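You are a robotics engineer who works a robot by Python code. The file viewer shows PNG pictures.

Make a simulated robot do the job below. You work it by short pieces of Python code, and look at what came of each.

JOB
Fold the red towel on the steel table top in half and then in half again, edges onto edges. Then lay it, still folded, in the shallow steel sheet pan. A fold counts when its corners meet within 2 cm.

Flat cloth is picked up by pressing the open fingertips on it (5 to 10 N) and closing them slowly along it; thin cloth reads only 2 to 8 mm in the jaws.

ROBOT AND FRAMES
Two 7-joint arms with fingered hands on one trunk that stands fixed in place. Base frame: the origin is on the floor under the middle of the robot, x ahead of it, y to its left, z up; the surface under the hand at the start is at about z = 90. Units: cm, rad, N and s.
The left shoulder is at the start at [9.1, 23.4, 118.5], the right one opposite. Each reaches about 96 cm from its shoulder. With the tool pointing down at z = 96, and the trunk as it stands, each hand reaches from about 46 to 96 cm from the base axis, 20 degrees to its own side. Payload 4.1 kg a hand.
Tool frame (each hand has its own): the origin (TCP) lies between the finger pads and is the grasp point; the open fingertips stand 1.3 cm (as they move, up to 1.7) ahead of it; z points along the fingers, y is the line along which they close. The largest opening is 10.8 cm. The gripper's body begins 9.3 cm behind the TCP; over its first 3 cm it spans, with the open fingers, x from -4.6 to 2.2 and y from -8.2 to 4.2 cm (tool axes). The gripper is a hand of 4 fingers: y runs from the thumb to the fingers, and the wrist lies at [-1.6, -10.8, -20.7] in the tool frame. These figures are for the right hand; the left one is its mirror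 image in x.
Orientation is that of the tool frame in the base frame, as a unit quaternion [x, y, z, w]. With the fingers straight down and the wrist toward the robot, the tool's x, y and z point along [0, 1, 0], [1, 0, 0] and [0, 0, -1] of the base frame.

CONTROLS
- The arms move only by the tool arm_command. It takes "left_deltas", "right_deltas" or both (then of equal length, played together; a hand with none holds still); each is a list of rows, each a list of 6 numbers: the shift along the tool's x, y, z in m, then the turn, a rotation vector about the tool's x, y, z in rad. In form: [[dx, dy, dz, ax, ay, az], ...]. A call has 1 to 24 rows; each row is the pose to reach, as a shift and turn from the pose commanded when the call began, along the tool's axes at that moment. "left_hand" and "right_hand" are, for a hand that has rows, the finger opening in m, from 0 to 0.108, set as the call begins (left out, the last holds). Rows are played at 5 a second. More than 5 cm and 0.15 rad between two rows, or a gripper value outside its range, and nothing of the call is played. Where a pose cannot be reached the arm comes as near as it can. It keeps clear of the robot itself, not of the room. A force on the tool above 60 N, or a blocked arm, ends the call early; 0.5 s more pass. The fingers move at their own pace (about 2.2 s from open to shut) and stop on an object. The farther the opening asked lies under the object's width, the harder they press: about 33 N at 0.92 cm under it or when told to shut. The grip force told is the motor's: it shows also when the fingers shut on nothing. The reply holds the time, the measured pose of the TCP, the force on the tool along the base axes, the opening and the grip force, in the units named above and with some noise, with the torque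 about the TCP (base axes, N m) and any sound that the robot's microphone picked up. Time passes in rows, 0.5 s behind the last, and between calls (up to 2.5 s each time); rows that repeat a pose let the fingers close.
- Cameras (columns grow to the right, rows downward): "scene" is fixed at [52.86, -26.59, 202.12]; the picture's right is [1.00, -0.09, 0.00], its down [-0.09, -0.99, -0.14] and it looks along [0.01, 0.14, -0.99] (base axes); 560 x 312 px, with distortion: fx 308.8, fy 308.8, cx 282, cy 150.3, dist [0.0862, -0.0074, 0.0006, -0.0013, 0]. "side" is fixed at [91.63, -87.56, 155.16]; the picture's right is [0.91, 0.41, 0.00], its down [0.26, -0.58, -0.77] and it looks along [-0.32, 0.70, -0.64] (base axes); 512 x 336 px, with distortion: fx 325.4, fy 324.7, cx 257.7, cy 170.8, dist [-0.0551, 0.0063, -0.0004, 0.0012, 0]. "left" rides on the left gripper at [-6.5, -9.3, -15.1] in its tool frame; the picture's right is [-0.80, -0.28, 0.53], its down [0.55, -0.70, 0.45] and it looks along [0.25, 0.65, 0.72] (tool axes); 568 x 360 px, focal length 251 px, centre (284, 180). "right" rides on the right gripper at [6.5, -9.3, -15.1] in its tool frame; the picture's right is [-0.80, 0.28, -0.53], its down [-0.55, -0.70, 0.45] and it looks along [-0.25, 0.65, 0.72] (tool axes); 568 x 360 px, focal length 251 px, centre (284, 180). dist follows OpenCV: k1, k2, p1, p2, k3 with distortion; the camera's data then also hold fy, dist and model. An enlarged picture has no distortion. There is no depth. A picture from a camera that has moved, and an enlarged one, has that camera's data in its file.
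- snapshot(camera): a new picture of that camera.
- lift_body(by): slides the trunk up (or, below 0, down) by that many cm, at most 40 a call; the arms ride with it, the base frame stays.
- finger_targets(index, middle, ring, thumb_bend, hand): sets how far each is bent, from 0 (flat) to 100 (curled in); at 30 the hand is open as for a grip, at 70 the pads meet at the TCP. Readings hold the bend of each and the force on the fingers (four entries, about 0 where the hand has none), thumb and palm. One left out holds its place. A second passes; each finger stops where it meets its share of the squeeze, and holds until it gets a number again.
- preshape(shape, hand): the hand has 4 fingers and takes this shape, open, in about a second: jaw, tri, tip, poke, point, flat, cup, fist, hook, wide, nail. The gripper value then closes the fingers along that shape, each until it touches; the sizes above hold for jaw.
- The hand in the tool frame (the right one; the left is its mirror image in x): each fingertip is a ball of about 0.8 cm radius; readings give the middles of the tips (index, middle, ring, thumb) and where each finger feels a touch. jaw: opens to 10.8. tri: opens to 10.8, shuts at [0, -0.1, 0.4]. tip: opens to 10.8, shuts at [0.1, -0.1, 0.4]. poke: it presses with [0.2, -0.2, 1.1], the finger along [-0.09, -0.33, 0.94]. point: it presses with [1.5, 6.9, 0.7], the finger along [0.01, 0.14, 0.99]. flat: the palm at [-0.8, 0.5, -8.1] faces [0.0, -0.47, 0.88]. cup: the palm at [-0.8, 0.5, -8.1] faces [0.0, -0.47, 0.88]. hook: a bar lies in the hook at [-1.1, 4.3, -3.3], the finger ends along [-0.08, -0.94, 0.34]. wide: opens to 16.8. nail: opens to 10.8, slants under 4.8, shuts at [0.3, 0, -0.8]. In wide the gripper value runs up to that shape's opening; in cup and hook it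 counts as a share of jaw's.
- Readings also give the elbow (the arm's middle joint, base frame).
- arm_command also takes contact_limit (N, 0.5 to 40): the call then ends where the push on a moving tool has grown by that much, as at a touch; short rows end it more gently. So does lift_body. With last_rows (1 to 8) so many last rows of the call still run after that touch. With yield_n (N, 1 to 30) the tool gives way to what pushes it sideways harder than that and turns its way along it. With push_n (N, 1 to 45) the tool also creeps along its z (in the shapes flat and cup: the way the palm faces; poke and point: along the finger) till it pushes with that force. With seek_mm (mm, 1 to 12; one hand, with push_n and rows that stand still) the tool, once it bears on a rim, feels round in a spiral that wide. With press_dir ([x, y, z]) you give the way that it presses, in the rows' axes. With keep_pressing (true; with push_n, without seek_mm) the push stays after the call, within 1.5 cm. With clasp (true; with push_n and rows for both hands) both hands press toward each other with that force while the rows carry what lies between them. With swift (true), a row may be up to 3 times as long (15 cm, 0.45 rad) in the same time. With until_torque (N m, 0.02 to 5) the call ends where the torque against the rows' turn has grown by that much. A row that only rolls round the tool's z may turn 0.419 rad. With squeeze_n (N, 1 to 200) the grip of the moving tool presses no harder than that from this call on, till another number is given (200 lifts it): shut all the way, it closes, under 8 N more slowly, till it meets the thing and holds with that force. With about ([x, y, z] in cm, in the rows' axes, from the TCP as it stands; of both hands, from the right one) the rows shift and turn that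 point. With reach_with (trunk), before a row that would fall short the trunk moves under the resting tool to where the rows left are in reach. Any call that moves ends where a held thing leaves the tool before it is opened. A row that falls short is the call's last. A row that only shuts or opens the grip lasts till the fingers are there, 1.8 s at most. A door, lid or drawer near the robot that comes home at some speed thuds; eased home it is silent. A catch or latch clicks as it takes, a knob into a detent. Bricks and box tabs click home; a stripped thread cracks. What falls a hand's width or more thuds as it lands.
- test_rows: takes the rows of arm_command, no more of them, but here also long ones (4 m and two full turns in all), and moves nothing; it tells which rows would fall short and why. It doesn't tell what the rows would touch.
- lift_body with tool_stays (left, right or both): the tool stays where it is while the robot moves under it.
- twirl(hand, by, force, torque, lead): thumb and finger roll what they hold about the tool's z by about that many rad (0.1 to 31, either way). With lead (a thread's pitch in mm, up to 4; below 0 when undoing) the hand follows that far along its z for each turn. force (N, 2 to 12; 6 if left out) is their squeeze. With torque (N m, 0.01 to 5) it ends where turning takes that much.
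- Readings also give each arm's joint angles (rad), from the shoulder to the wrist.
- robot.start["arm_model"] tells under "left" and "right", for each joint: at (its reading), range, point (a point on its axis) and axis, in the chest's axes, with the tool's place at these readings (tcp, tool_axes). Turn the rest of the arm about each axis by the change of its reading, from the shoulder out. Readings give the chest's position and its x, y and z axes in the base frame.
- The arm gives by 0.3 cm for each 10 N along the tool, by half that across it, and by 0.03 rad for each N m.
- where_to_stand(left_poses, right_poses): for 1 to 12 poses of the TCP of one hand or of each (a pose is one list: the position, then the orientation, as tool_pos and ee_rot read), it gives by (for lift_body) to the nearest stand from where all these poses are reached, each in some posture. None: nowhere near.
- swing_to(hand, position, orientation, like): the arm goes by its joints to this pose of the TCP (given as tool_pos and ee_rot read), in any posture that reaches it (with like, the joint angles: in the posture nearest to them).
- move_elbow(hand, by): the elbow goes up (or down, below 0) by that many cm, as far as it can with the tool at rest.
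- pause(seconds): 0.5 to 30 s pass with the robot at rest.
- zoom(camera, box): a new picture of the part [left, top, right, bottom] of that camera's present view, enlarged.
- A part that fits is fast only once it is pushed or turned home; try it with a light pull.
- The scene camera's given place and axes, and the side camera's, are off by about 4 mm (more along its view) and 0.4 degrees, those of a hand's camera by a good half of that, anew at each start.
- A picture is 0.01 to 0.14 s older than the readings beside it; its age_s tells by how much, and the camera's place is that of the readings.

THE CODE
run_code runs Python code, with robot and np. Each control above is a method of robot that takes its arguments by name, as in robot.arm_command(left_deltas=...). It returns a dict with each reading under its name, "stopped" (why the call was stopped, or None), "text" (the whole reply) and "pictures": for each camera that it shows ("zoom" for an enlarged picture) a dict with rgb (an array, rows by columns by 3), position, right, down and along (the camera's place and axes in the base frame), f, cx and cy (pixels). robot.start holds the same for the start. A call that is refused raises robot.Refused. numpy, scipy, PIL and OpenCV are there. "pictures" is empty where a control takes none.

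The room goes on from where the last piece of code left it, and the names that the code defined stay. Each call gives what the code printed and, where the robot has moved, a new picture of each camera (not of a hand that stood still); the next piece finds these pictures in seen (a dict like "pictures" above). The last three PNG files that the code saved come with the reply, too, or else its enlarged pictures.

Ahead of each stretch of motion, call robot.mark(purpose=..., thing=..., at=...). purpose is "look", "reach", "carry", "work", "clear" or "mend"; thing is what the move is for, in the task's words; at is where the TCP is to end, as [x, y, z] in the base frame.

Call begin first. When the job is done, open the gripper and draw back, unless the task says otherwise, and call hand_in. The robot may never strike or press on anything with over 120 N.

Request:
begin()

```text
The code runs in /workdir/runs/start0.
time_s: 0.0
left_tool_pos: [52.93, 16.88, 112.61]
left_ee_rot: [0.707, 0.707, 0.0, -0.001]
left_force: [-0.5, 0.9, 0.3]
left_ft_torque: [0.0, 0.04, -0.03]
left_gripper_width: 10.76
left_gripper_force: 0.1
left_shape: jaw
left_bend: [30.0, 30.0, 30.0, 30.0]
left_finger forces: [0.1, 0.0, 0.1, 0.0, 0.0, 0.0]
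left_fingertips: [[-0.88, 6.03, 0.41], [1.03, 6.24, 0.51], [2.83, 6.19, -0.06], [0.71, -6.1, 0.1]]
left_joint angles: [1.391, 1.133, -0.735, 2.086, -1.85, 1.735, -1.977]
left_elbow: [36.45, 50.02, 124.26]
right_tool_pos: [51.89, -25.3, 116.39]
right_ee_rot: [0.707, 0.707, -0.001, -0.001]
right_force: [0.6, 0.1, -0.3]
right_ft_torque: [-0.01, 0.01, 0.0]
right_gripper_width: 10.76
right_gripper_force: 0.1
right_shape: jaw
right_bend: [30.0, 30.0, 30.0, 30.0]
right_finger forces: [0.1, 0.1, 0.0, 0.1, 0.0, 0.0]
right_fingertips: [[0.93, 6.14, 0.38], [-1.06, 6.19, 0.39], [-2.7, 6.17, -0.03], [-0.71, -6.05, 0.19]]
right_joint angles: [1.234, 1.318, -0.497, 2.047, -1.751, 1.733, -2.211]
right_elbow: [30.25, -55.18, 123.64]
trunk travel left (down, up): [-67.5, 26.5]
chest position: [0.5, -0.05, 116.72]
chest axes: [[1.0, 0.0004, -0.0038], [-0.0004, 1.0, 0.0004], [0.0038, -0.0004, 1.0]]
at 0 s; pictures: scene, right, left, side
```

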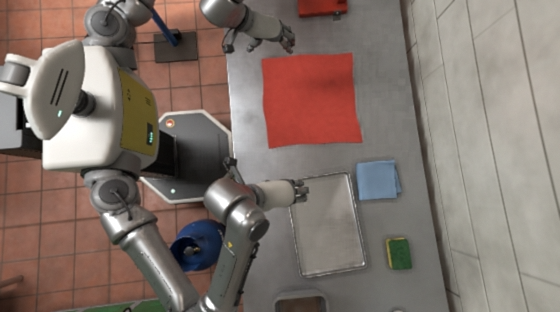

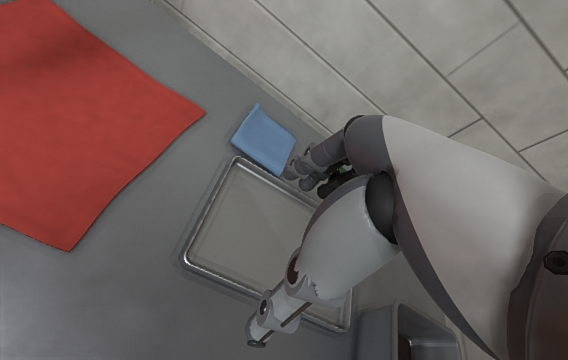

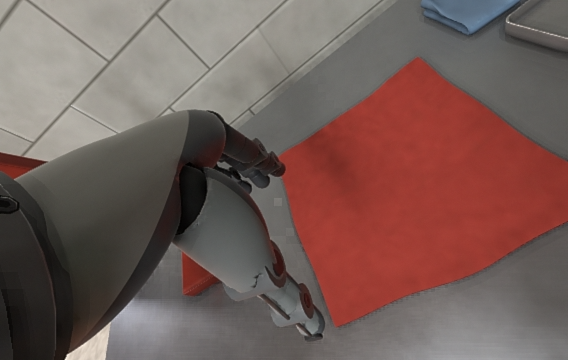

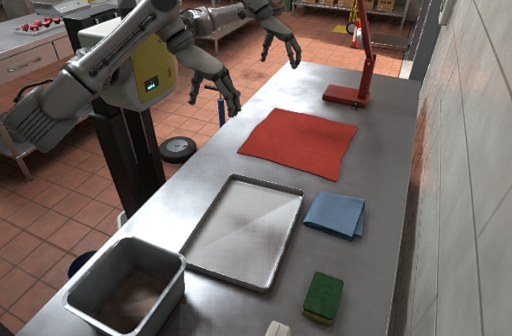

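```python
import numpy as np, cv2
from PIL import Image
print(robot.start.keys())
for k,v in robot.start['pictures'].items():
    print(k,{a:b for a,b in v.items() if a!='rgb'})
print(robot.start['arm_model'])
z1=robot.zoom(camera='scene',box=[240,30,400,170])
print({a:b for a,b in z1['pictures']['zoom'].items() if a!='rgb'}, z1['pictures']['zoom']['rgb'].shape)
z2=robot.zoom(camera='side',box=[220,90,380,195])
print({a:b for a,b in z2['pictures']['zoom'].items() if a!='rgb'}, z2['pictures']['zoom']['rgb'].shape)
z3=robot.zoom(camera='scene',box=[270,150,430,290])
```

```text
dict_keys(['stopped', 'text', 'time_s', 'left_tool_pos', 'left_ee_rot', 'left_force', 'left_ft_torque', 'left_gripper_width', 'left_gripper_force', 'left_shape', 'left_bend', 'left_finger forces', 'left_fingertips', 'left_joint angles', 'left_elbow', 'right_tool_pos', 'right_ee_rot', 'right_force', 'right_ft_torque', 'right_gripper_width', 'right_gripper_force', 'right_shape', 'right_bend', 'right_finger forces', 'right_fingertips', 'right_joint angles', 'right_elbow', 'trunk travel left (down, up)', 'chest position', 'chest axes', 'pictures', 'arm_model'])
scene {'position': array([ 52.86, -26.59, 202.12]), 'right': array([ 0.9957, -0.0927,  0.    ]), 'down': array([-0.0917, -0.9852, -0.145 ]), 'along': array([ 0.0134,  0.1444, -0.9894]), 'f': 308.8, 'cx': 282.0, 'cy': 150.3, 'fy': 308.8, 'dist': array([ 0.0862, -0.0074,  0.0006, -0.0013,  0.    ]), 'model': 'radial', 'age_s': 0.031}
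right {'position': array([ 42.52, -18.92, 131.49]), 'right': array([ 0.2855, -0.7976,  0.5313]), 'down': array([-0.7062, -0.5499, -0.446 ]), 'along': array([ 0.6479, -0.2479, -0.7203]), 'f': 251.1, 'cx': 284.0, 'cy': 180.0, 'age_s': 0.028}
left {'position': array([ 43.49,  10.31, 127.71]), 'right': array([-0.2836, -0.7981, -0.5317]), 'down': array([-0.7066,  0.5487, -0.4468]), 'along': array([ 0.6483,  0.249 , -0.7196]), 'f': 251.1, 'cx': 284.0, 'cy': 180.0, 'age_s': 0.022}
side {'position': array([ 91.63, -87.56, 155.16]), 'right': array([0.9116, 0.4111, 0.    ]), 'down': array([ 0.262 , -0.5809, -0.7707]), 'along': array([-0.3168,  0.7025, -0.6372]), 'f': 325.4, 'cx': 257.7, 'cy': 170.8, 'fy': 324.7, 'dist': array([-0.0551,  0.0063, -0.0004,  0.0012,  0.    ]), 'model': 'radial', 'age_s': 0.03}
{'left': {'at': [1.3912, 1.13289, -0.73513, 2.08654, -1.85057, 1.73416, -1.97798], 'range': [[-1.15192, 2.96706], [-0.40143, 2.56563], [-2.56563, 2.56563], [0.03491, 2.51327], [-2.86234, 2.86234], [-2.00713, 2.00713], [-3.00197, 3.00197]], 'point': [[6.56, 16.61, 0.05], [8.69, 23.44, 1.76], [16.29, 31.97, 2.98], [35.97, 49.91, 7.34], [40.99, 41.41, 12.26], [41.0, 18.49, 16.86], [44.34, 18.49, 12.49]], 'axis': [[0.0011, -0.9554, -0.2952], [0.1751, -0.2904, 0.9408], [-0.6615, -0.7424, -0.1061], [0.4235, -0.2531, -0.8698], [-0.2122, 0.9058, -0.3668], [0.7295, 0.3966, 0.5573], [-0.6071, 0.0, 0.7946]], 'slides': [False, False, False, False, False, False, False], 'tcp': [51.96, 16.87, -3.76], 'tool_axes': [[-0.0005, 1.0, -0.0003], [1.0, 0.0005, 0.0066], [0.0066, -0.0003, -1.0]]}, 'right': {'at': [1.23395, 1.31807, -0.49794, 2.04675, -1.75039, 1.73311, -2.21116], 'range': [[-1.15192, 2.96706], [-0.40143, 2.56563], [-2.56563, 2.56563], [0.03491, 2.51327], [-2.86234, 2.86234], [-2.00713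, 2.00713], [-3.00197, 3.00197]], 'point': [[6.56, -16.52, 0.06], [8.6, -23.45, 1.46], [14.29, -33.38, 2.47], [29.68, -55.14, 6.7], [35.95, -48.56, 12.93], [40.1, -26.89, 20.67], [43.44, -26.89, 16.3]], 'axis': [[-0.0011, -0.9552, 0.2959], [-0.327, -0.2792, -0.9028], [0.4952, -0.8643, 0.0879], [-0.551, -0.2342, 0.801], [0.3701, 0.7917, 0.486], [-0.6375, 0.597, -0.487], [0.607, -0.0001, -0.7947]], 'slides': [False, False, False, False, False, False, False], 'tcp': [51.06, -25.28, 0.05], 'tool_axes': [[-0.0004, 1.0, -0.0004], [1.0, 0.0004, 0.0065], [0.0065, -0.0004, -1.0]]}}
{'position': array([ 52.86, -26.59, 202.12]), 'right': array([ 0.9957, -0.0927,  0.    ]), 'down': array([-0.0917, -0.9852, -0.145 ]), 'along': array([ 0.0134,  0.1444, -0.9894]), 'f': 695.3, 'cx': 195.7, 'cy': 267.4, 'age_s': 0.031} (312, 560, 3)
{'position': array([ 91.63, -87.56, 155.16]), 'right': array([0.9116, 0.4111, 0.    ]), 'down': array([ 0.262 , -0.5809, -0.7707]), 'along': array([-0.3168,  0.7025, -0.6372]), 'f': 1019.8, 'cx': 121.8, 'cy': 256.1, 'age_s': 0.03} (333, 512, 3)
at 0 s; pictures: 002_zoom.png, 003_zoom.png, 004_zoom.png
```

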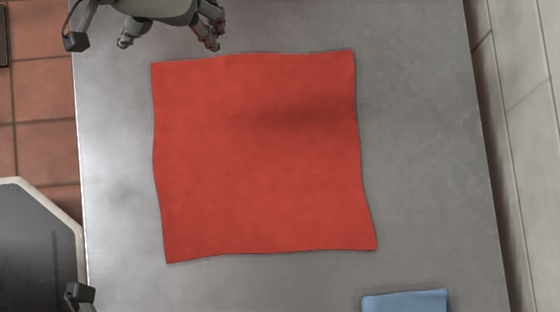

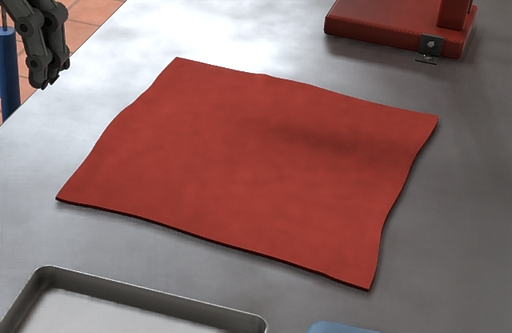

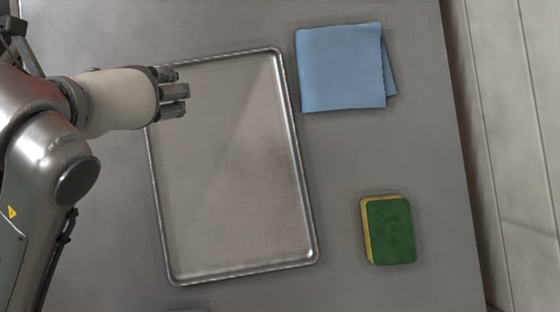

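```python
from scipy.spatial.transform import Rotation as Rot
def ray(p,u,v):
    if 'dist' in p and p.get('dist') is not None:
        K=np.array([[p['f'],0,p['cx']],[0,p.get('fy',p['f']),p['cy']],[0,0,1.]])
        x,y=cv2.undistortPoints(np.array([[[u,v]]],float),K,np.array(p['dist']))[0,0]
    else:
        x=(u-p['cx'])/p['f']; y=(v-p['cy'])/p.get('fy',p['f'])
    d=x*np.array(p['right'])+y*np.array(p['down'])+np.array(p['along'])
    return np.array(p['position'],float),d/np.linalg.norm(d)
def onz(p,u,v,z):
    o,d=ray(p,u,v); return o+d*(z-o[2])/d[2]
def proj(p,X):
    X=np.array(X,float)-p['position']
    c=np.array([X@p['right'],X@p['down'],X@p['along']])
    x,y=c[0]/c[2],c[1]/c[2]
    if 'dist' in p and p.get('dist') is not None:
        k1,k2,p1,p2,k3=p['dist']; r2=x*x+y*y; s=1+k1*r2+k2*r2*r2+k3*r2**3
        x,y=x*s+2*p1*x*y+p2*(r2+2*x*x), y*s+p1*(r2+2*y*y)+2*p2*x*y
    return np.array([p['cx']+p['f']*x,p['cy']+p.get('fy',p['f'])*y])
def tri(obs):
    A=np.zeros((3,3));b=np.zeros(3);rs=[]
    for p,u,v in obs:
        o,d=ray(p,u,v);M=np.eye(3)-np.outer(d,d);A+=M;b+=M@o;rs.append((o,M))
    X=np.linalg.solve(A,b)
    return X,[round(float(np.linalg.norm(M@(X-o))),2) for o,M in rs]
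np.set_printoptions(precision=2,suppress=True)
P1=z1['pictures']['zoom'];P2=z2['pictures']['zoom'];P3=z3['pictures']['zoom']
S=robot.start['pictures']
def redmask(rgb):
    r=rgb.astype(float)
    return ((r[...,0]>1.6*r[...,1])&(r[...,0]>1.6*r[...,2])&(r[...,0]>50)).astype(np.uint8)
def contour(rgb,seed=None):
    m=redmask(rgb)
    cs,_=cv2.findContours(m,cv2.RETR_EXTERNAL,cv2.CHAIN_APPROX_NONE)
    return max(cs,key=cv2.contourArea)
for n,p in (('sc',P1),('side',P2),('L',S['left']),('R',S['right'])):
    c=contour(p['rgb']);a=cv2.approxPolyDP(c,12,True)[:,0]
    print(n,[(tuple(q),onz(p,q[0],q[1],90.3)[:2]) for q in a.tolist()])
C={'NL':[(P1,150.5,63),(P2,176,57),(S['left'],337,326)],
   'FL':[(P1,353,50.5),(P2,439,116)],
   'FR':[(P1,377,249.5),(P2,370,289),(S['left'],420,57),(S['right'],206,113)],
   'NR':[(P1,166,263),(P2,55,197),(S['right'],71,251)]}
for k,o in C.items(): print(k,tri(o))
```

```text
sc [((351, 50), array([84.19, 24.55])), ((150, 64), array([49.88, 25.21])), ((167, 262), array([49.81, -8.95])), ((375, 249), array([83.79, -9.96]))]
side [((57, 195), array([48.78, -9.51])), ((368, 289), array([ 82.98, -10.85])), ((437, 115), array([82.91, 23.68])), ((176, 57), array([49.05, 24.08]))]
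L [((567, 161), array([54.61, -9.84])), ((418, 57), array([ 83.69, -10.94])), ((277, 157), array([84.12, 22.76])), ((335, 326), array([49.68, 24.28])), ((566, 222), array([49.18, -4.63]))]
R [((0, 5), array([75.83, 23.37])), ((0, 223), array([48.53, -2.41])), ((69, 251), array([ 48.97, -10.07])), ((205, 112), array([ 82.78, -10.76])), ((50, 0), array([83.36, 21.99]))]
NL (array([49.53, 24.44, 90.43]), [0.92, 0.61, 0.46])
FL (array([83.78, 24.05, 90.4 ]), [0.71, 0.71])
FR (array([ 83.38, -10.73,  90.3 ]), [0.94, 0.23, 0.38, 0.54])
NR (array([49.16, -9.77, 90.31]), [0.81, 0.43, 0.48])
at 0 s; pictures: none, as the robot has not moved
```

```python
za=robot.zoom(camera='side',box=[295,140,375,192])
zb=robot.zoom(camera='right',box=[130,70,300,180])
zc=robot.zoom(camera='side',box=[170,160,330,300])
Pc=zc['pictures']['zoom']
for n,(u,v) in dict(a=(138,68),b=(281,46),c=(320,262),d=(170,287)).items():
    print(n,onz(P3,u,v,92.3))
print('table edge',onz(P1,75,60,90),onz(P1,88,270,90),onz(P1,478,100,90))
print('lamp',onz(S['scene'],300,17,90),onz(S['scene'],347,13,90))
print('blue',[onz(P3,*q,90.5) for q in [(295,30),(380,22),(396,95),(303,113)]])
```

```text
a [ 54.82 -21.31  92.3 ]
b [ 77.52 -19.96  92.3 ]
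c [ 79.32 -52.79  92.3 ]
d [ 56.5  -54.27  92.3 ]
table edge [37.21 27.25 90.  ] [36.87 -9.03 90.  ] [104.51  13.81  90.  ]
lamp [66.13 40.87 90.  ] [84.28 40.65 90.  ]
blue [array([ 80.48, -17.51,  90.5 ]), array([ 94.22, -17.5 ,  90.5 ]), array([ 95.06, -29.24,  90.5 ]), array([ 80.06, -30.66,  90.5 ])]
at 0 s; pictures: 005_zoom.png, 006_zoom.png, 007_zoom.png
```

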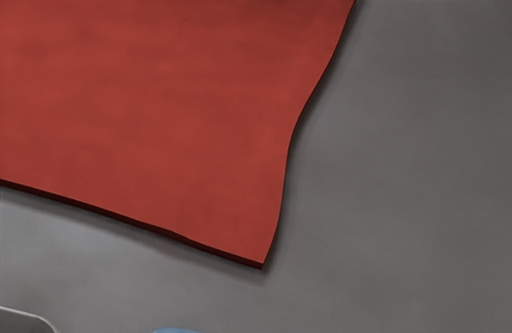

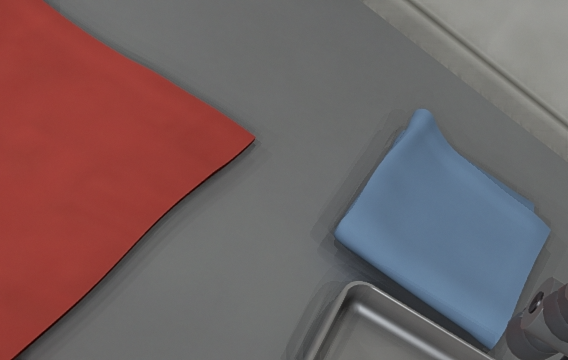

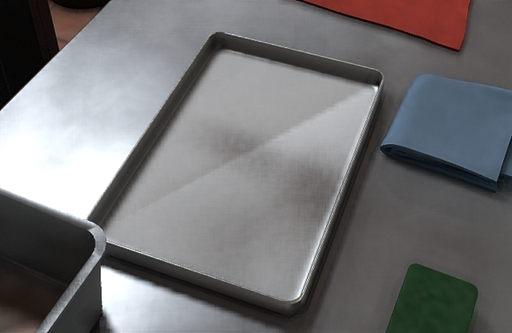

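```python
za=robot.zoom(camera='side',box=[250,0,430,120])
zb=robot.zoom(camera='scene',box=[250,0,400,60])
zc=robot.zoom(camera='side',box=[150,0,330,130])
print(robot.start['text'][:300])
```

```text
time_s: 0.0
left_tool_pos: [52.93, 16.88, 112.61]
left_ee_rot: [0.707, 0.707, 0.0, -0.001]
left_force: [-0.5, 0.9, 0.3]
left_ft_torque: [0.0, 0.04, -0.03]
left_gripper_width: 10.76
left_gripper_force: 0.1
left_shape: jaw
left_bend: [30.0, 30.0, 30.0, 30.0]
left_finger forces: [0.1, 0.0, 0.1, 0.0, 0.
at 0 s; pictures: 008_zoom.png, 009_zoom.png, 010_zoom.png
```

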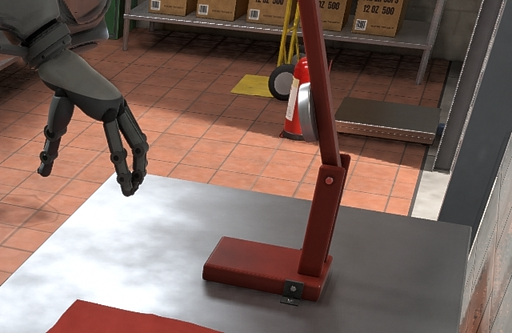

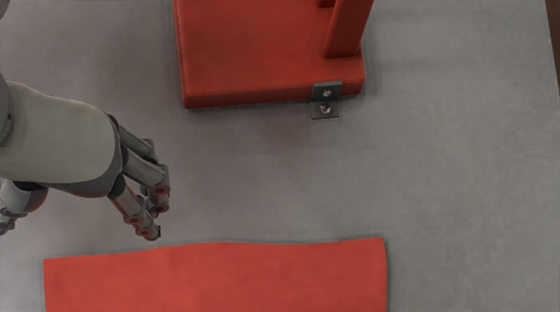

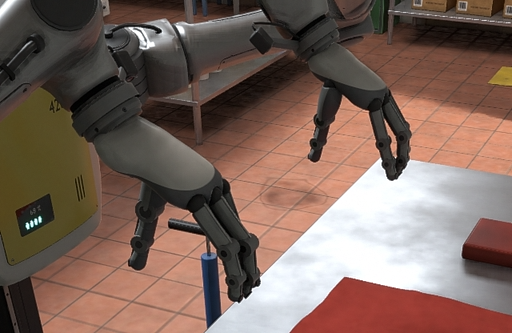

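```python
R0=Rot.from_matrix(np.array([[0,1,0],[1,0,0],[0,0,-1.]]).T)
def ori(yaw=0,pitch=0,roll=0):
    # yaw about base z (deg); pitch>0: fingers point toward tool +y (forward); roll about tool y
    return Rot.from_euler('z',yaw,degrees=True)*R0*Rot.from_euler('x',-pitch,degrees=True)*Rot.from_euler('y',roll,degrees=True)
print(ori(0,30).as_matrix())
last=robot.start
CMD={h:(np.array(last[h+'_tool_pos'],float),R0) for h in ('left','right')}
def meas(h,r=None):
    r=r or last
    return np.array(r[h+'_tool_pos'],float),Rot.from_quat(r[h+'_ee_rot'])
def rows(h,poses,base=None):
    p0,r0=base or CMD[h]
    return [list(map(float,np.r_[r0.inv().apply(np.array(p,float)-p0)/100,(r0.inv()*r).as_rotvec()])) for p,r in poses]
def show(r,hs=('left','right')):
    print('t',r['time_s'],'stopped',r['stopped'])
    for h in hs:
        print(h,r[h+'_tool_pos'],r[h+'_ee_rot'],'F',r[h+'_force'],'w',r[h+'_gripper_width'],'gf',r[h+'_gripper_force'],'ff',r[h+'_finger forces'],'elb',r[h+'_elbow'])
        print('   tips',r[h+'_fingertips'],'q',r[h+'_joint angles'])
def go(L=None,R=None,lw=None,rw=None,resync=False,quiet=False,**kw):
    global last
    a=dict(kw)
    if L is not None:a['left_deltas']=rows('left',L)
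    if R is not None:a['right_deltas']=rows('right',R)
    if lw is not None:a['left_hand']=lw/100
    if rw is not None:a['right_hand']=rw/100
    r=robot.arm_command(**a);last=r
    for h,P in (('left',L),('right',R)):
        if P is None: continue
        if r['stopped'] or resync:
            CMD[h]=(meas(h)[0],P[-1][1] if not r['stopped'] else meas(h)[1])
        else: CMD[h]=(np.array(P[-1][0],float),P[-1][1])
    if not quiet: show(r,[h for h,P in (('left',L),('right',R)) if P is not None])
    return r
from scipy.interpolate import CubicSpline,PchipInterpolator
from scipy.spatial.transform import Slerp
def path(keys,n,ease=True):
    # keys: list of (pos,Rot) starting with the present pose; smooth curve, n rows
    P=np.array([k[0] for k in keys],float)
    d=np.linalg.norm(np.diff(P,axis=0),axis=1)+np.array([(keys[i][1].inv()*keys[i+1][1]).magnitude()*10 for i in range(len(keys)-1)])+1e-6
    s=np.r_[0,np.cumsum(d)];s/=s[-1]
    f=PchipInterpolator(s,P);sl=Slerp(s,Rot.concatenate([k[1] for k in keys]))
    t=np.arange(1,n+1)/n
    if ease: t=0.35*t+0.65*(0.5-0.5*np.cos(np.pi*t))
    t=np.clip(t,0,1)
    return [(f(x),sl(x)) for x in t]
def maxstep(h,P):
    Q=[CMD[h]]+P
    return max(np.linalg.norm(Q[i+1][0]-Q[i][0]) for i in range(len(P))),max((Q[i][1].inv()*Q[i+1][1]).magnitude() for i in range(len(P)))
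def test(L=None,R=None):
    a={}
    if L is not None:a['left_deltas']=rows('left',L)
    if R is not None:a['right_deltas']=rows('right',R)
    r=robot.test_rows(**a);print(r['text']);return r
def seq(y):
    return [((80.5,y,95),ori()),((80.5,y,91.7),ori()),((75,y,99),ori(0,8)),((66,y,104),ori(0,15)),((57,y,99),ori(0,25)),((51,y,93),ori(0,35)),((47,y,98),ori(0,30))]
test(seq(22),seq(-8.5))
```

```text
[[ 0.    0.87  0.5 ]
 [ 1.    0.    0.  ]
 [ 0.    0.5  -0.87]]
left hand would fall short: row 6, 7 (row 6: joint 4, 5 at its end (1 is at the shoulder); short by 3.9 cm and 0.087 rad; the last pose is in reach with the trunk moved by 15.0 cm; with reach_with the robot looks for a place from which the rows are in reach)
left fingertips at the last pose, as now bent (base frame): [[52.2, 21.1, 100.8], [52.3, 23.0, 100.8], [52.1, 24.8, 101.2], [41.6, 22.6, 94.9]]
right fingertips at the last pose, as now bent (base frame): [[52.4, -7.6, 100.8], [52.5, -9.5, 100.9], [52.3, -11.3, 101.2], [41.7, -9.2, 94.9]]
at 0 s; pictures: scene, side
```

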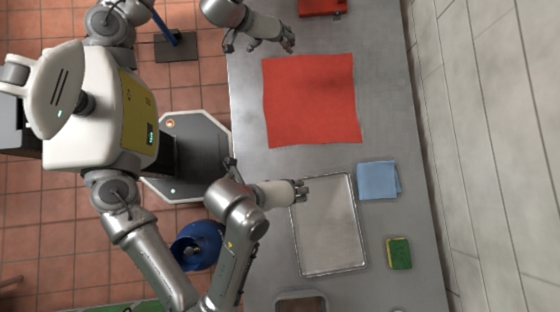

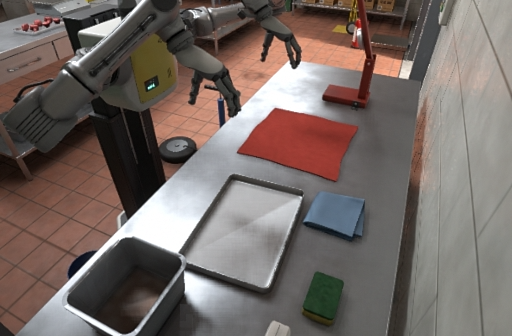

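```python
def pl(P): return [list(map(float,np.r_[p,r.as_quat()])) for p,r in P]
for tilt in (15,20,25,30,35):
    def seq(y):
        return [((81,y,95),ori()),((81,y,91.7),ori()),((66,y,104),ori(0,tilt/2)),((51.5,y,93),ori(0,tilt)),((49,y,98),ori(0,tilt))]
    r=robot.where_to_stand(left_poses=pl(seq(22)),right_poses=pl(seq(-8.5)));print(tilt,r['text'])
    r=robot.test_rows(left_deltas=rows('left',seq(22)),right_deltas=rows('right',seq(-8.5)));print('   ',[l for l in r['text'].split('\n') if 'fingertips' not in l])
# own kinematics
AM=robot.start['arm_model']
def fk(h,q):
    m=AM[h];R=np.eye(3);t=np.zeros(3);pts=[]
    for i in range(7):
        a=np.array(m['axis'][i]);a=a/np.linalg.norm(a);p=np.array(m['point'][i])
        pts.append(R@p+t)
        Ri=Rot.from_rotvec(a*(q[i]-m['at'][i])).as_matrix()
        t=R@(p-Ri@p)+t;R=R@Ri
    return R@np.array(m['tcp'])+t,R@np.array(m['tool_axes']).T,np.array(pts)
from scipy.optimize import least_squares
def ik(h,p,r,q0,dz=0):
    ch=np.array([0.5,-0.05,116.72+dz]);lo,hi=np.array(AM[h]['range']).T
    def f(q):
        x,R,_=fk(h,q)
        return np.r_[x+ch-np.array(p),20*Rot.from_matrix(R@r.as_matrix().T).as_rotvec(),0.1*(q-q0)]
    s=least_squares(f,np.clip(q0,lo+.051,hi-.051),bounds=(lo+.05,hi-.05))
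    return s.x,np.linalg.norm(s.fun[:6]),fk(h,s.x)[2][3]+ch
for dz in (0,8,14):
  print('dz',dz)
  for h,y in (('left',22),('right',-8.5)):
    q=np.array(AM[h]['at'])
    for p,r in seq(y)[1:4]:
        q,e,el=ik(h,p,r,q,dz);print(h,p,q,round(e,2),el)
```

```text
15 by: 0.0
    ['every row is in reach']
20 by: -10.0
    ['left hand would fall short: row 5 (row 5: joint 4 at its end (1 is at the shoulder); short by 4.3 cm and 0.0 rad; the last pose is in reach with the trunk moved by -5.0 cm; with reach_with the robot looks for a place from which the rows are in reach)']
25 by: 10.0
    ['left hand would fall short: row 4, 5 (row 4: joint 4 at its end (1 is at the shoulder); short by 0.9 cm and 0.017 rad; the last pose is in reach with the trunk moved by -10.0 cm; with reach_with the robot looks for a place from which the rows are in reach)']
30 by: 10.0
    ['left hand would fall short: row 4, 5 (row 4: joint 4, 5 at its end (1 is at the shoulder); short by 2.2 cm and 0.035 rad; the last pose is in reach with the trunk moved by 10.0 cm; with reach_with the robot looks for a place from which the rows are in reach)']
35 by: 10.0
    ['left hand would fall short: row 4, 5 (row 4: joint 4, 5 at its end (1 is at the shoulder); short by 4.5 cm and 0.07 rad; the last pose is in reach with the trunk moved by 10.0 cm; with reach_with the robot looks for a place from which the rows are in reach)']
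dz 0
left (81, 22, 91.7) [ 1.19  0.79 -0.93  1.1  -2.14  1.1  -2.59] 0.0 [ 42.31  41.82 112.09]
left (66, 22, 104) [ 1.09  1.15 -0.75  1.99 -2.33  1.33 -2.11] 0.0 [ 33.87  52.78 116.09]
left (51.5, 22, 93) [-0.01  0.35  0.13  2.46 -2.81  1.18 -2.95] 2.09 [ 9.72 37.53 80.95]
right (81, -8.5, 91.7) [ 1.26  0.54 -0.88  1.04 -2.32  1.21 -2.44] 0.0 [ 45.69 -32.72 110.94]
right (66, -8.5, 104) [ 1.21  0.8  -0.8   1.94 -2.5   1.6  -2.01] 0.0 [ 42.42 -42.05 113.51]
right (51.5, -8.5, 93) [ 1.73  0.59 -1.91  2.43 -2.81  1.9  -0.8 ] 0.0 [ 46.42 -29.46 126.32]
dz 8
left (81, 22, 91.7) [ 1.11  0.73 -0.96  1.03 -2.19  0.97 -2.58] 0.0 [ 41.94  40.84 116.31]
left (66, 22, 104) [ 0.94  1.09 -0.77  2.   -2.5   1.26 -2.07] 0.0 [ 33.04  52.71 118.97]
left (51.5, 22, 93) [-0.17  0.38  0.06  2.35 -2.81  0.92 -2.95] 2.29 [ 3.39 38.32 89.34]
right (81, -8.5, 91.7) [ 1.17  0.48 -0.91  0.97 -2.39  1.09 -2.44] 0.0 [ 44.9  -31.76 114.95]
right (66, -8.5, 104) [ 1.06  0.75 -0.83  1.96 -2.66  1.53 -1.99] 0.0 [ 41.   -42.19 115.71]
right (51.5, -8.5, 93) [ 1.74  0.31 -2.2   2.28 -2.81  1.88 -0.47] 0.0 [ 47.24 -19.84 131.37]
dz 14
left (81, 22, 91.7) [ 1.05  0.67 -0.99  0.94 -2.22  0.87 -2.6 ] 0.0 [ 41.71  39.41 119.49]
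left (66, 22, 104) [ 0.81  1.03 -0.76  1.98 -2.63  1.21 -2.07] 0.0 [ 31.99  52.21 120.55]
left (51.5, 22, 93) [-0.23  0.41 -0.01  2.21 -2.81  0.7  -2.95] 2.84 [ 0.91 38.89 95.91]
right (81, -8.5, 91.7) [ 1.11  0.43 -0.92  0.88 -2.43  0.98 -2.45] 0.0 [ 44.23 -30.33 118.19]
right (66, -8.5, 104) [ 0.95  0.71 -0.85  1.94 -2.78  1.47 -2.  ] 0.0 [ 39.34 -41.97 117.19]
right (51.5, -8.5, 93) [ 1.68  0.16 -2.34  2.14 -2.81  1.85 -0.33] 0.0 [ 46.84 -15.48 132.76]
at 0 s; pictures: scene, side
```

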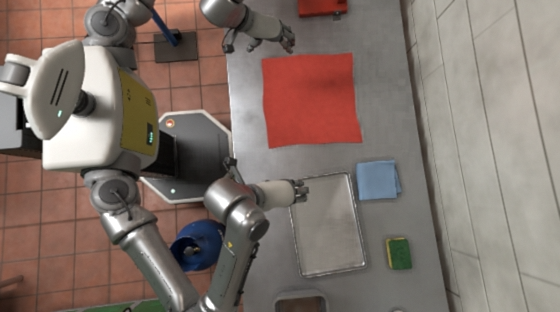

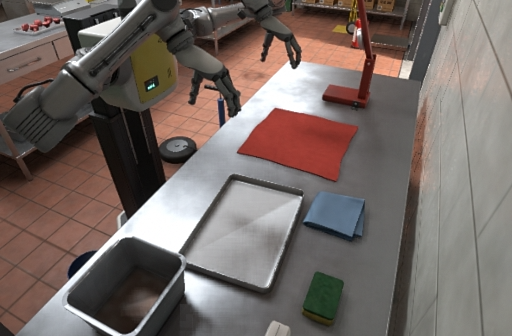

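```python
robot.mark(purpose='reach',thing='far corners of the red towel',at=[80.1,21.8,91.8])
L=path([CMD['left'],((70,20.3,105),ori()),((80.1,21.8,95),ori())],13)
R=path([CMD['right'],((70,-14,106.5),ori()),((79.7,-8.4,95),ori())],13)
print(maxstep('left',L),maxstep('right',R))
r=go(L,R,lw=4.6,rw=4.6)
```

```text
(np.float64(3.3849868371185052), 0.0) (np.float64(4.040555725010577), 0.0)
t 3.6 stopped None
left [79.82, 21.76, 95.07] [0.707, 0.707, 0.0, -0.001] F [1.1, -0.2, 0.6] w 4.57 gf 0.0 ff [0.0, 0.1, 0.1, 0.0, 0.0, 0.0] elb [41.61, 42.95, 113.62]
   tips [[-0.9, 3.05, 0.42], [1.06, 3.1, 0.4], [2.75, 3.12, 0.02], [0.27, -3.11, 0.29]] q [1.215, 0.834, -0.895, 1.197, -2.131, 1.183, -2.557]
right [79.75, -8.37, 94.98] [0.707, 0.708, -0.001, -0.001] F [0.3, 0.2, -0.1] w 4.64 gf 0.0 ff [0.0, 0.1, 0.0, 0.0, 0.0, 0.0] elb [45.67, -33.98, 112.71]
   tips [[0.8, 3.13, 0.35], [-0.96, 3.09, 0.39], [-2.73, 3.12, 0.0], [-0.34, -3.03, 0.31]] q [1.288, 0.59, -0.878, 1.148, -2.293, 1.293, -2.403]
at 4 s; pictures: scene, right, left, side
```

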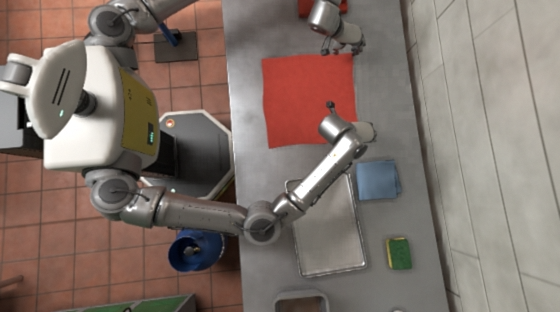

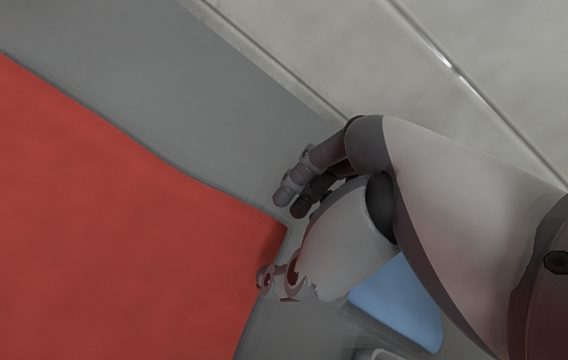

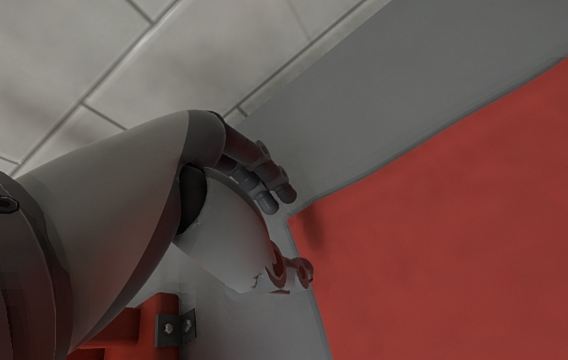

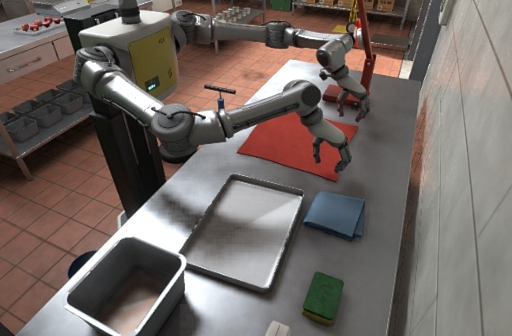

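```python
Lp,Rp=seen['left'],seen['right']
def edgepts(p,z,step=12):
    c=contour(p['rgb'])[:,0];H,W=p['rgb'].shape[:2]
    return np.array([onz(p,u,v,z) for u,v in c[::step] if 1<u<W-2 and 1<v<H-2])
print('L',edgepts(Lp,90.4,20)[:,:2].T)
print('R',edgepts(Rp,90.4,20)[:,:2].T)
a=robot.zoom(camera='left',box=[230,150,380,300]);ZL=a['pictures']['zoom']
a=robot.zoom(camera='right',box=[200,160,350,310]);ZR=a['pictures']['zoom']
for h,p in (('left',ZL),('right',ZR)):
    P,Rr=meas(h)
    print(h,[proj(p,P+Rr.apply(t)) for t in last[h+'_fingertips']])
```

```text
L [[82.73 82.76 82.87 82.98 83.09 83.13 83.17 83.22 83.18 83.31 83.45 83.79
  83.95 83.93 81.63 79.95 80.6  79.31 79.15 79.05 80.08 78.32 77.45 75.88
  74.46 73.16]
 [ 0.26  1.64  3.    4.43  5.93  7.56  9.25 11.03 12.94 14.83 16.83 18.85
  21.07 23.51 23.52 23.83 25.29 25.85 26.7  25.5  24.67 24.15 23.38 23.48
  23.57 23.66]]
R [[ 72.08  73.34  74.71  76.24  77.54  79.3   81.39  83.28  83.31  83.07
   82.75  82.46  82.34  82.31  82.44  82.57  82.69  82.73  82.69  82.8
   82.77  82.81]
 [-10.18 -10.24 -10.3  -10.37  -9.81 -10.64 -10.97 -10.53  -8.13  -5.97
   -3.98  -2.1   -0.23   1.6    3.46   5.26   6.99   8.6   10.09  11.65
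   13.03  14.42]]
left [array([246.52, 112.42]), array([200.66, 140.97]), array([156.64, 161.56]), array([275.89, 299.55])]
right [array([295.82,  82.19]), array([335.56, 110.56]), array([381.82, 132.1 ]), array([264.85, 268.36])]
at 4 s; pictures: 026_zoom.png, 027_zoom.png
```

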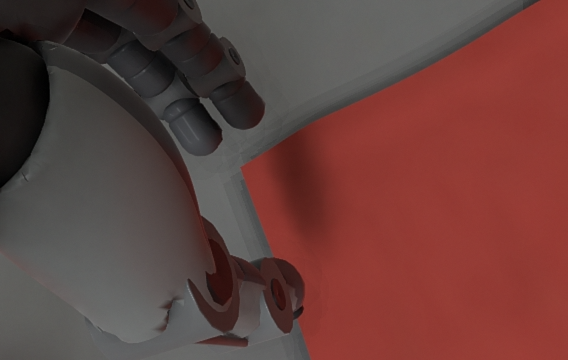

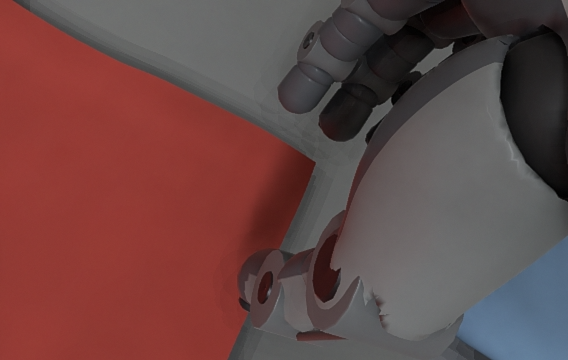

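```python
for h in ('left','right'): CMD[h]=(meas(h)[0],R0)
robot.mark(purpose='reach',thing='far corners of the red towel',at=[80.15,21.3,91.5])
L=path([CMD['left'],((80.15,21.3,92.0),ori())],4)
R=path([CMD['right'],((79.5,-8.7,92.0),ori())],4)
r=go(L,R,contact_limit=6)
r=go([CMD['left']]*5,[CMD['right']]*5,push_n=7,resync=True)
print(r['text'])
```

```text
t 6.1 stopped None
left [80.2, 21.23, 92.23] [0.707, 0.707, 0.0, -0.001] F [0.8, 0.5, -0.8] w 4.57 gf 0.1 ff [0.0, 0.0, 0.0, 0.0, 0.0, 0.1] elb [42.0, 42.57, 112.21]
   tips [[-0.9, 3.05, 0.42], [1.06, 3.1, 0.4], [2.75, 3.12, 0.02], [0.27, -3.11, 0.29]] q [1.189, 0.808, -0.913, 1.175, -2.155, 1.138, -2.545]
right [79.38, -8.84, 92.01] [0.707, 0.707, -0.001, -0.001] F [0.0, 0.0, 0.6] w 4.64 gf 0.0 ff [0.0, 0.0, 0.0, 0.0, 0.0, 0.0] elb [45.01, -34.65, 111.05]
   tips [[0.8, 3.13, 0.35], [-0.96, 3.09, 0.39], [-2.73, 3.12, 0.0], [-0.34, -3.03, 0.31]] q [1.251, 0.592, -0.899, 1.164, -2.311, 1.257, -2.382]
t 7.6 stopped None
left [80.24, 21.37, 91.43] [0.708, 0.706, 0.002, 0.001] F [0.4, -0.1, 6.6] w 4.69 gf 0.0 ff [0.0, 0.0, 0.1, 0.0, 0.0, 0.1] elb [41.95, 42.42, 111.72]
   tips [[-0.84, 2.98, 0.36], [1.06, 3.1, 0.4], [2.75, 3.12, 0.02], [0.27, -3.11, 0.29]] q [1.18, 0.801, -0.918, 1.168, -2.162, 1.122, -2.545]
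right [79.31, -8.75, 91.41] [0.706, 0.708, 0.0, 0.001] F [1.3, 1.2, 6.5] w 4.65 gf 0.1 ff [0.0, 0.0, 0.0, 0.1, 0.0, 0.0] elb [45.09, -34.62, 110.9]
   tips [[0.93, 3.08, 0.42], [-0.96, 3.09, 0.39], [-2.73, 3.12, 0.0], [-0.34, -3.03, 0.31]] q [1.243, 0.586, -0.904, 1.157, -2.318, 1.243, -2.381]
time_s: 7.6
left_tool_pos: [80.24, 21.37, 91.43]
left_ee_rot: [0.708, 0.706, 0.002, 0.001]
left_force: [0.4, -0.1, 6.6]
left_mean force: [0.15, -0.25, 3.72]
left_ft_torque: [0.02, -0.05, -0.03]
left_gripper_width: 4.69
left_gripper_force: 0.0
left_shape: jaw
left_bend: [53.0, 53.0, 53.0, 53.0]
left_finger forces: [0.0, 0.0, 0.1, 0.0, 0.0, 0.1]
left_fingertips: [[-0.84, 2.98, 0.36], [1.06, 3.1, 0.4], [2.75, 3.12, 0.02], [0.27, -3.11, 0.29]]
left_joint angles: [1.18, 0.801, -0.918, 1.168, -2.162, 1.122, -2.545]
left_elbow: [41.95, 42.42, 111.72]
right_tool_pos: [79.31, -8.75, 91.41]
right_ee_rot: [0.706, 0.708, 0.0, 0.001]
right_force: [1.3, 1.2, 6.5]
right_mean force: [0.44, 0.21, 3.45]
right_ft_torque: [-0.03, 0.0, -0.03]
right_gripper_width: 4.65
right_gripper_force: 0.1
right_shape: jaw
right_bend: [53.0, 53.0, 53.0, 53.0]
right_finger forces: [0.0, 0.0, 0.0, 0.1, 0.0, 0.0]
right_fingertips: [[0.93, 3.08, 0.42], [-0.96, 3.09, 0.39], [-2.73, 3.12, 0.0], [-0.34, -3.03, 0.31]]
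right_joint angles: [1.243, 0.586, -0.904, 1.157, -2.318, 1.243, -2.381]
right_elbow: [45.09, -34.62, 110.9]
left joints allow a turn about the tool's z of: [0.175, -1.571]
right joints allow a turn about the tool's z of: [1.396, -0.349]
trunk travel left (down, up): [-67.5, 26.5]
chest position: [0.43, 0.03, 116.73]
chest axes: [[1.0, 0.0, -0.0038], [0.0, 1.0, -0.0003], [0.0038, 0.0003, 1.0]]
at 8 s; pictures: scene, right, left, side
```

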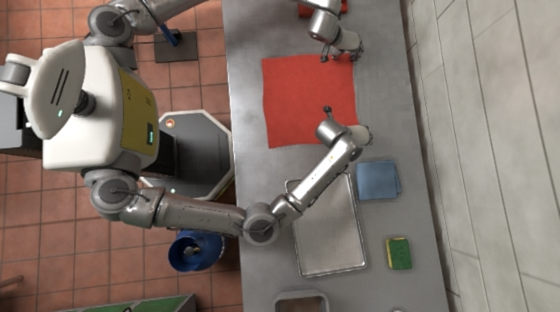

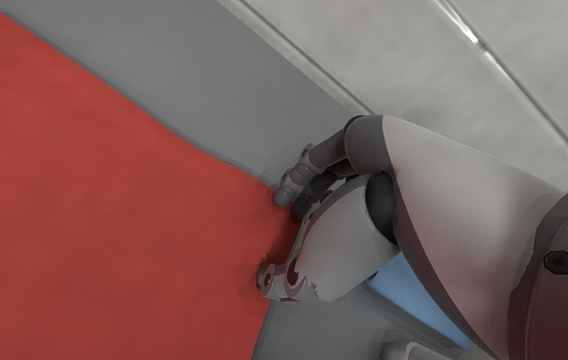

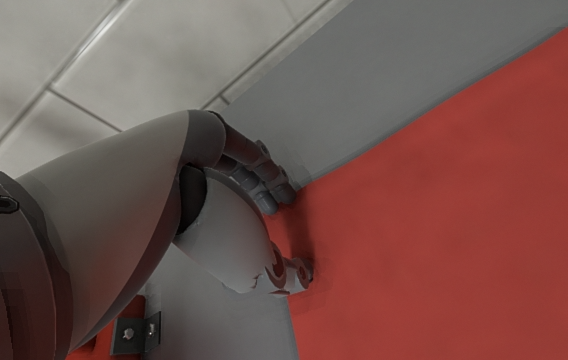

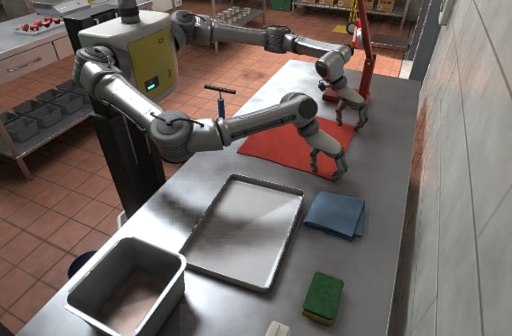

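```python
robot.mark(purpose='work',thing='pinch the far corners of the red towel',at=[80.2,21.3,91.4])
r=go([CMD['left']]*4,[CMD['right']]*4,lw=2.2,rw=2.2,push_n=7,resync=True)
a=robot.zoom(camera='left',box=[230,150,380,300])
a=robot.zoom(camera='right',box=[200,160,350,310])
a=robot.zoom(camera='side',box=[290,135,370,190])
```

```text
t 8.9 stopped None
left [80.24, 21.4, 91.23] [0.707, 0.707, 0.001, 0.001] F [0.2, 0.9, 6.7] w 1.71 gf 9.3 ff [0.0, 0.0, 0.0, 0.0, 0.0, 0.0] elb [41.95, 42.42, 111.72]
   tips [[-0.79, 1.26, 0.3], [0.91, 1.4, 0.23], [2.67, 1.38, 0.04], [-0.22, -0.35, -0.15]] q [1.18, 0.801, -0.918, 1.168, -2.164, 1.122, -2.543]
right [79.38, -8.53, 91.38] [0.706, 0.708, 0.0, 0.0] F [0.5, -0.1, 2.2] w 2.14 gf 15.0 ff [0.0, 0.0, 0.0, 0.0, 0.0, 0.0] elb [45.09, -34.5, 110.54]
   tips [[0.83, 1.16, 0.21], [-0.97, 1.31, 0.23], [-2.64, 1.49, 0.0], [0.25, -0.53, -0.09]] q [1.243, 0.585, -0.906, 1.155, -2.318, 1.243, -2.381]
at 9 s; pictures: scene, right, left, side, 032_zoom.png, 033_zoom.png, 034_zoom.png
```

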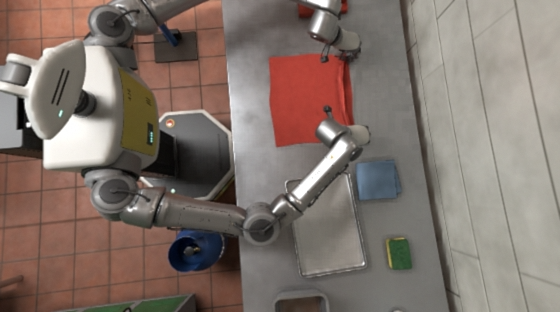

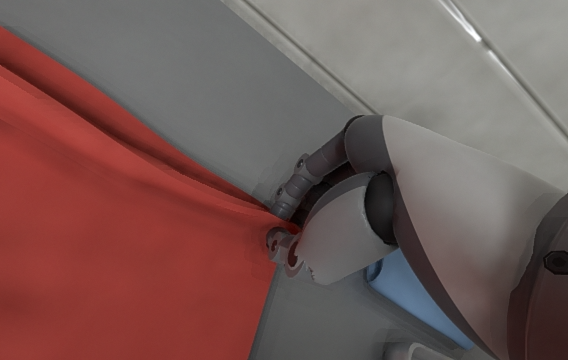

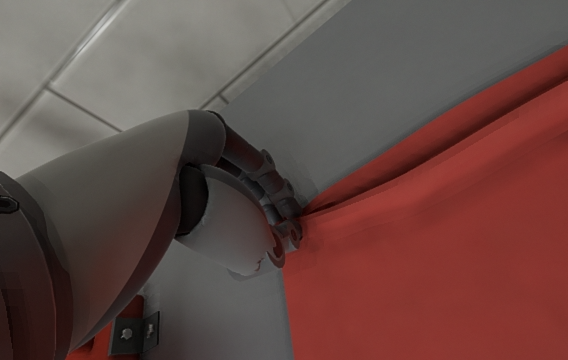

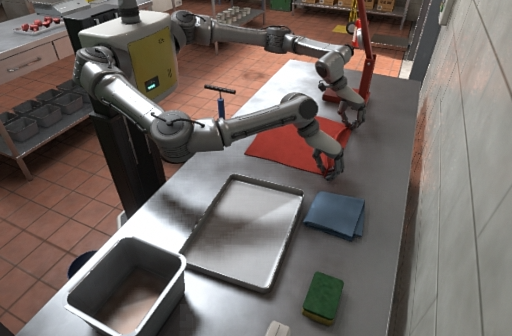

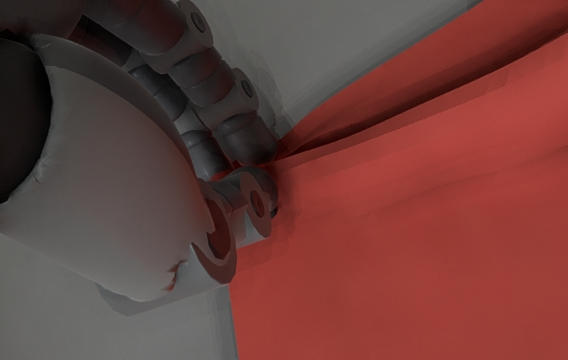

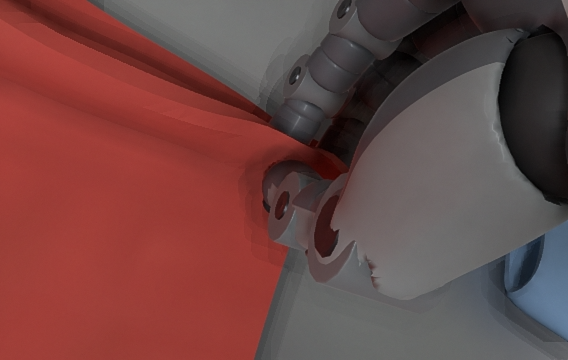

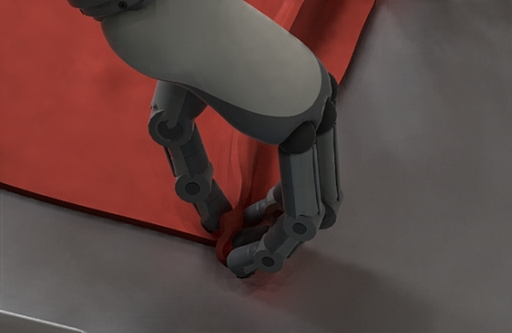

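```python
r=go([CMD['left']]*3,[CMD['right']]*3,lw=0,rw=0,resync=True)
robot.mark(purpose='work',thing='first fold of the red towel',at=[76,21.3,98])
L=path([CMD['left'],((79.3,21.35,94.2),ori(0,1)),((76,21.3,98),ori(0,4))],6)
R=path([CMD['right'],((78.5,-8.6,94.2),ori(0,1)),((75.2,-8.6,98),ori(0,4))],6)
r=go(L,R)
a=robot.zoom(camera='left',box=[200,130,420,310])
a=robot.zoom(camera='right',box=[150,140,370,320])
a=robot.zoom(camera='side',box=[235,90,385,190])
```

```text
t 10.0 stopped None
left [80.16, 21.18, 91.39] [0.708, 0.706, 0.001, 0.002] F [-0.4, -0.9, 7.3] w 0.6 gf 33.2 ff [0.1, 0.0, 0.0, 0.0, 0.1, 0.1] elb [41.95, 42.42, 111.72]
   tips [[-1.12, 1.02, 0.41], [1.06, 1.14, 0.26], [2.75, 0.59, 0.03], [-0.18, -0.19, -0.14]] q [1.18, 0.801, -0.918, 1.168, -2.162, 1.119, -2.545]
right [79.31, -8.71, 91.37] [0.707, 0.707, 0.002, 0.001] F [-0.3, 0.8, 2.9] w 0.71 gf 33.3 ff [0.0, 0.0, 0.0, 0.0, 0.1, 0.0] elb [45.09, -34.5, 110.54]
   tips [[1.42, 1.01, 0.26], [-1.07, 1.0, 0.33], [-2.69, 0.7, 0.09], [0.32, -0.34, -0.04]] q [1.243, 0.585, -0.906, 1.157, -2.318, 1.243, -2.379]
t 11.7 stopped None
left [75.96, 21.37, 97.63] [0.707, 0.707, 0.024, 0.025] F [0.2, -0.6, 0.0] w 0.04 gf 33.4 ff [0.1, 0.0, 0.1, 0.0, 0.1, 0.1] elb [39.82, 46.16, 114.67]
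   tips [[-0.98, 0.97, 0.5], [1.08, 0.85, 0.48], [2.69, 0.19, -0.09], [-0.21, -0.18, -0.12]] q [1.201, 0.941, -0.902, 1.449, -2.171, 1.211, -2.395]
right [75.34, -8.69, 97.73] [0.707, 0.707, 0.024, 0.026] F [-0.3, 1.0, -0.6] w 0.09 gf 33.4 ff [0.1, 0.0, 0.0, 0.0, 0.1, 0.0] elb [44.43, -37.82, 113.85]
   tips [[1.05, 1.13, 0.44], [-0.87, 0.86, 0.56], [-2.7, 0.18, -0.01], [0.24, -0.11, -0.07]] q [1.283, 0.698, -0.906, 1.431, -2.318, 1.368, -2.236]
at 12 s; pictures: scene, right, left, side, 038_zoom.png, 039_zoom.png, 040_zoom.png
```

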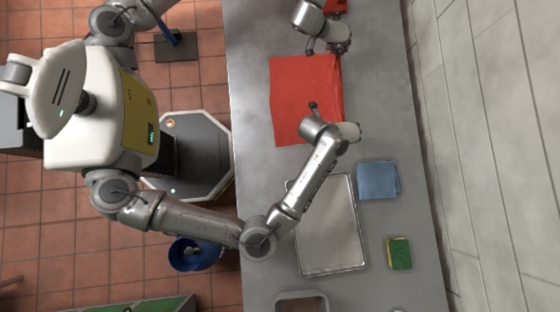

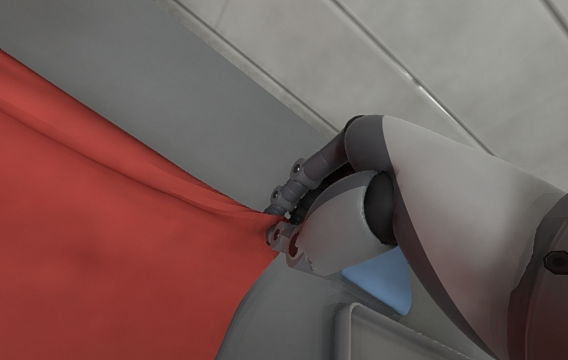

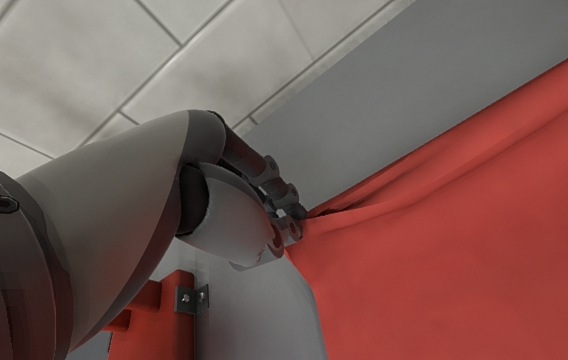

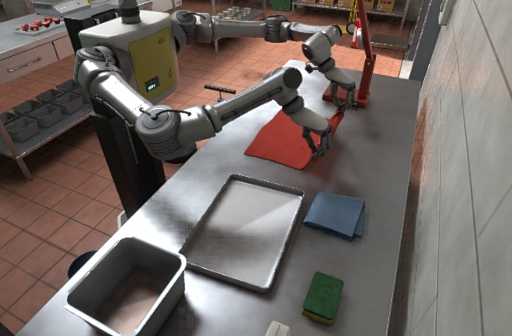

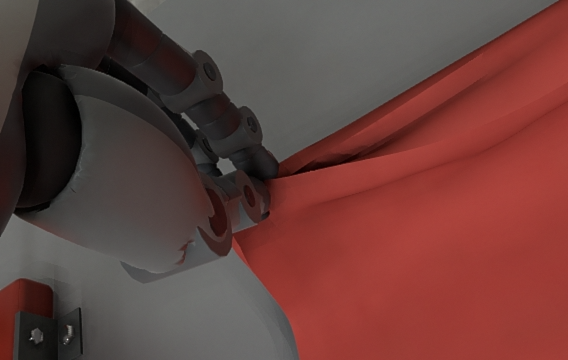

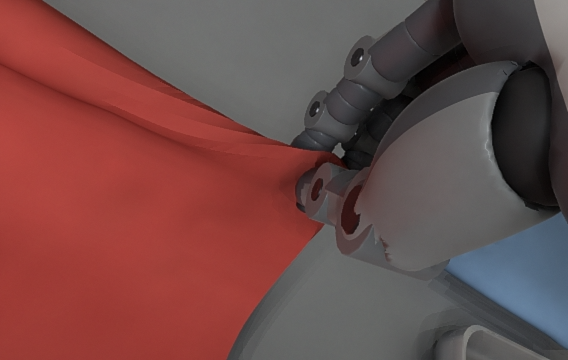

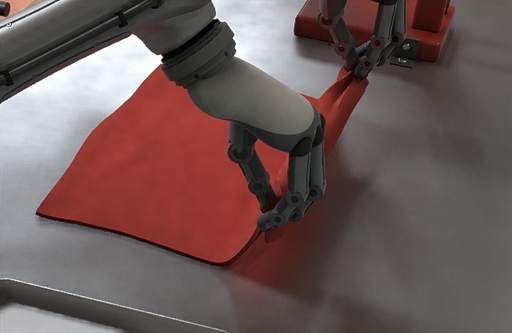

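```python
a=robot.zoom(camera='scene',box=[255,40,375,160]);Z1=a['pictures']['zoom']
a=robot.zoom(camera='side',box=[290,130,350,180]);Z2=a['pictures']['zoom']
a=robot.zoom(camera='side',box=[315,90,375,135]);Z3=a['pictures']['zoom']
c=contour(Z1['rgb']);ap=cv2.approxPolyDP(c,5,True)[:,0]
print([(tuple(q),onz(Z1,q[0],q[1],90.3)[:2]) for q in ap.tolist()])
```

```text
[((329, 31), array([77.51, 25.47])), ((160, 45), array([52.72, 25.6 ])), ((161, 168), array([51.26,  7.13])), ((178, 277), array([52.26, -8.75])), ((261, 267), array([63.95, -8.42])), ((237, 248), array([60.88, -5.42])), ((234, 231), array([60.7 , -2.95])), ((254, 197), array([64.01,  1.68])), ((276, 191), array([67.21,  2.26])), ((262, 171), array([65.54,  5.36])), ((265, 159), array([66.15,  7.08])), ((286, 165), array([69.04,  5.92])), ((285, 177), array([68.71,  4.18])), ((307, 210), array([71.28, -0.89])), ((358, 210), array([78.46, -1.56])), ((346, 46), array([79.71, 22.93])), ((338, 44), array([78.58, 23.35])), ((334, 65), array([77.62, 20.2 ])), ((336, 37), array([78.42, 24.45]))]
at 12 s; pictures: 042_zoom.png, 043_zoom.png, 044_zoom.png
```

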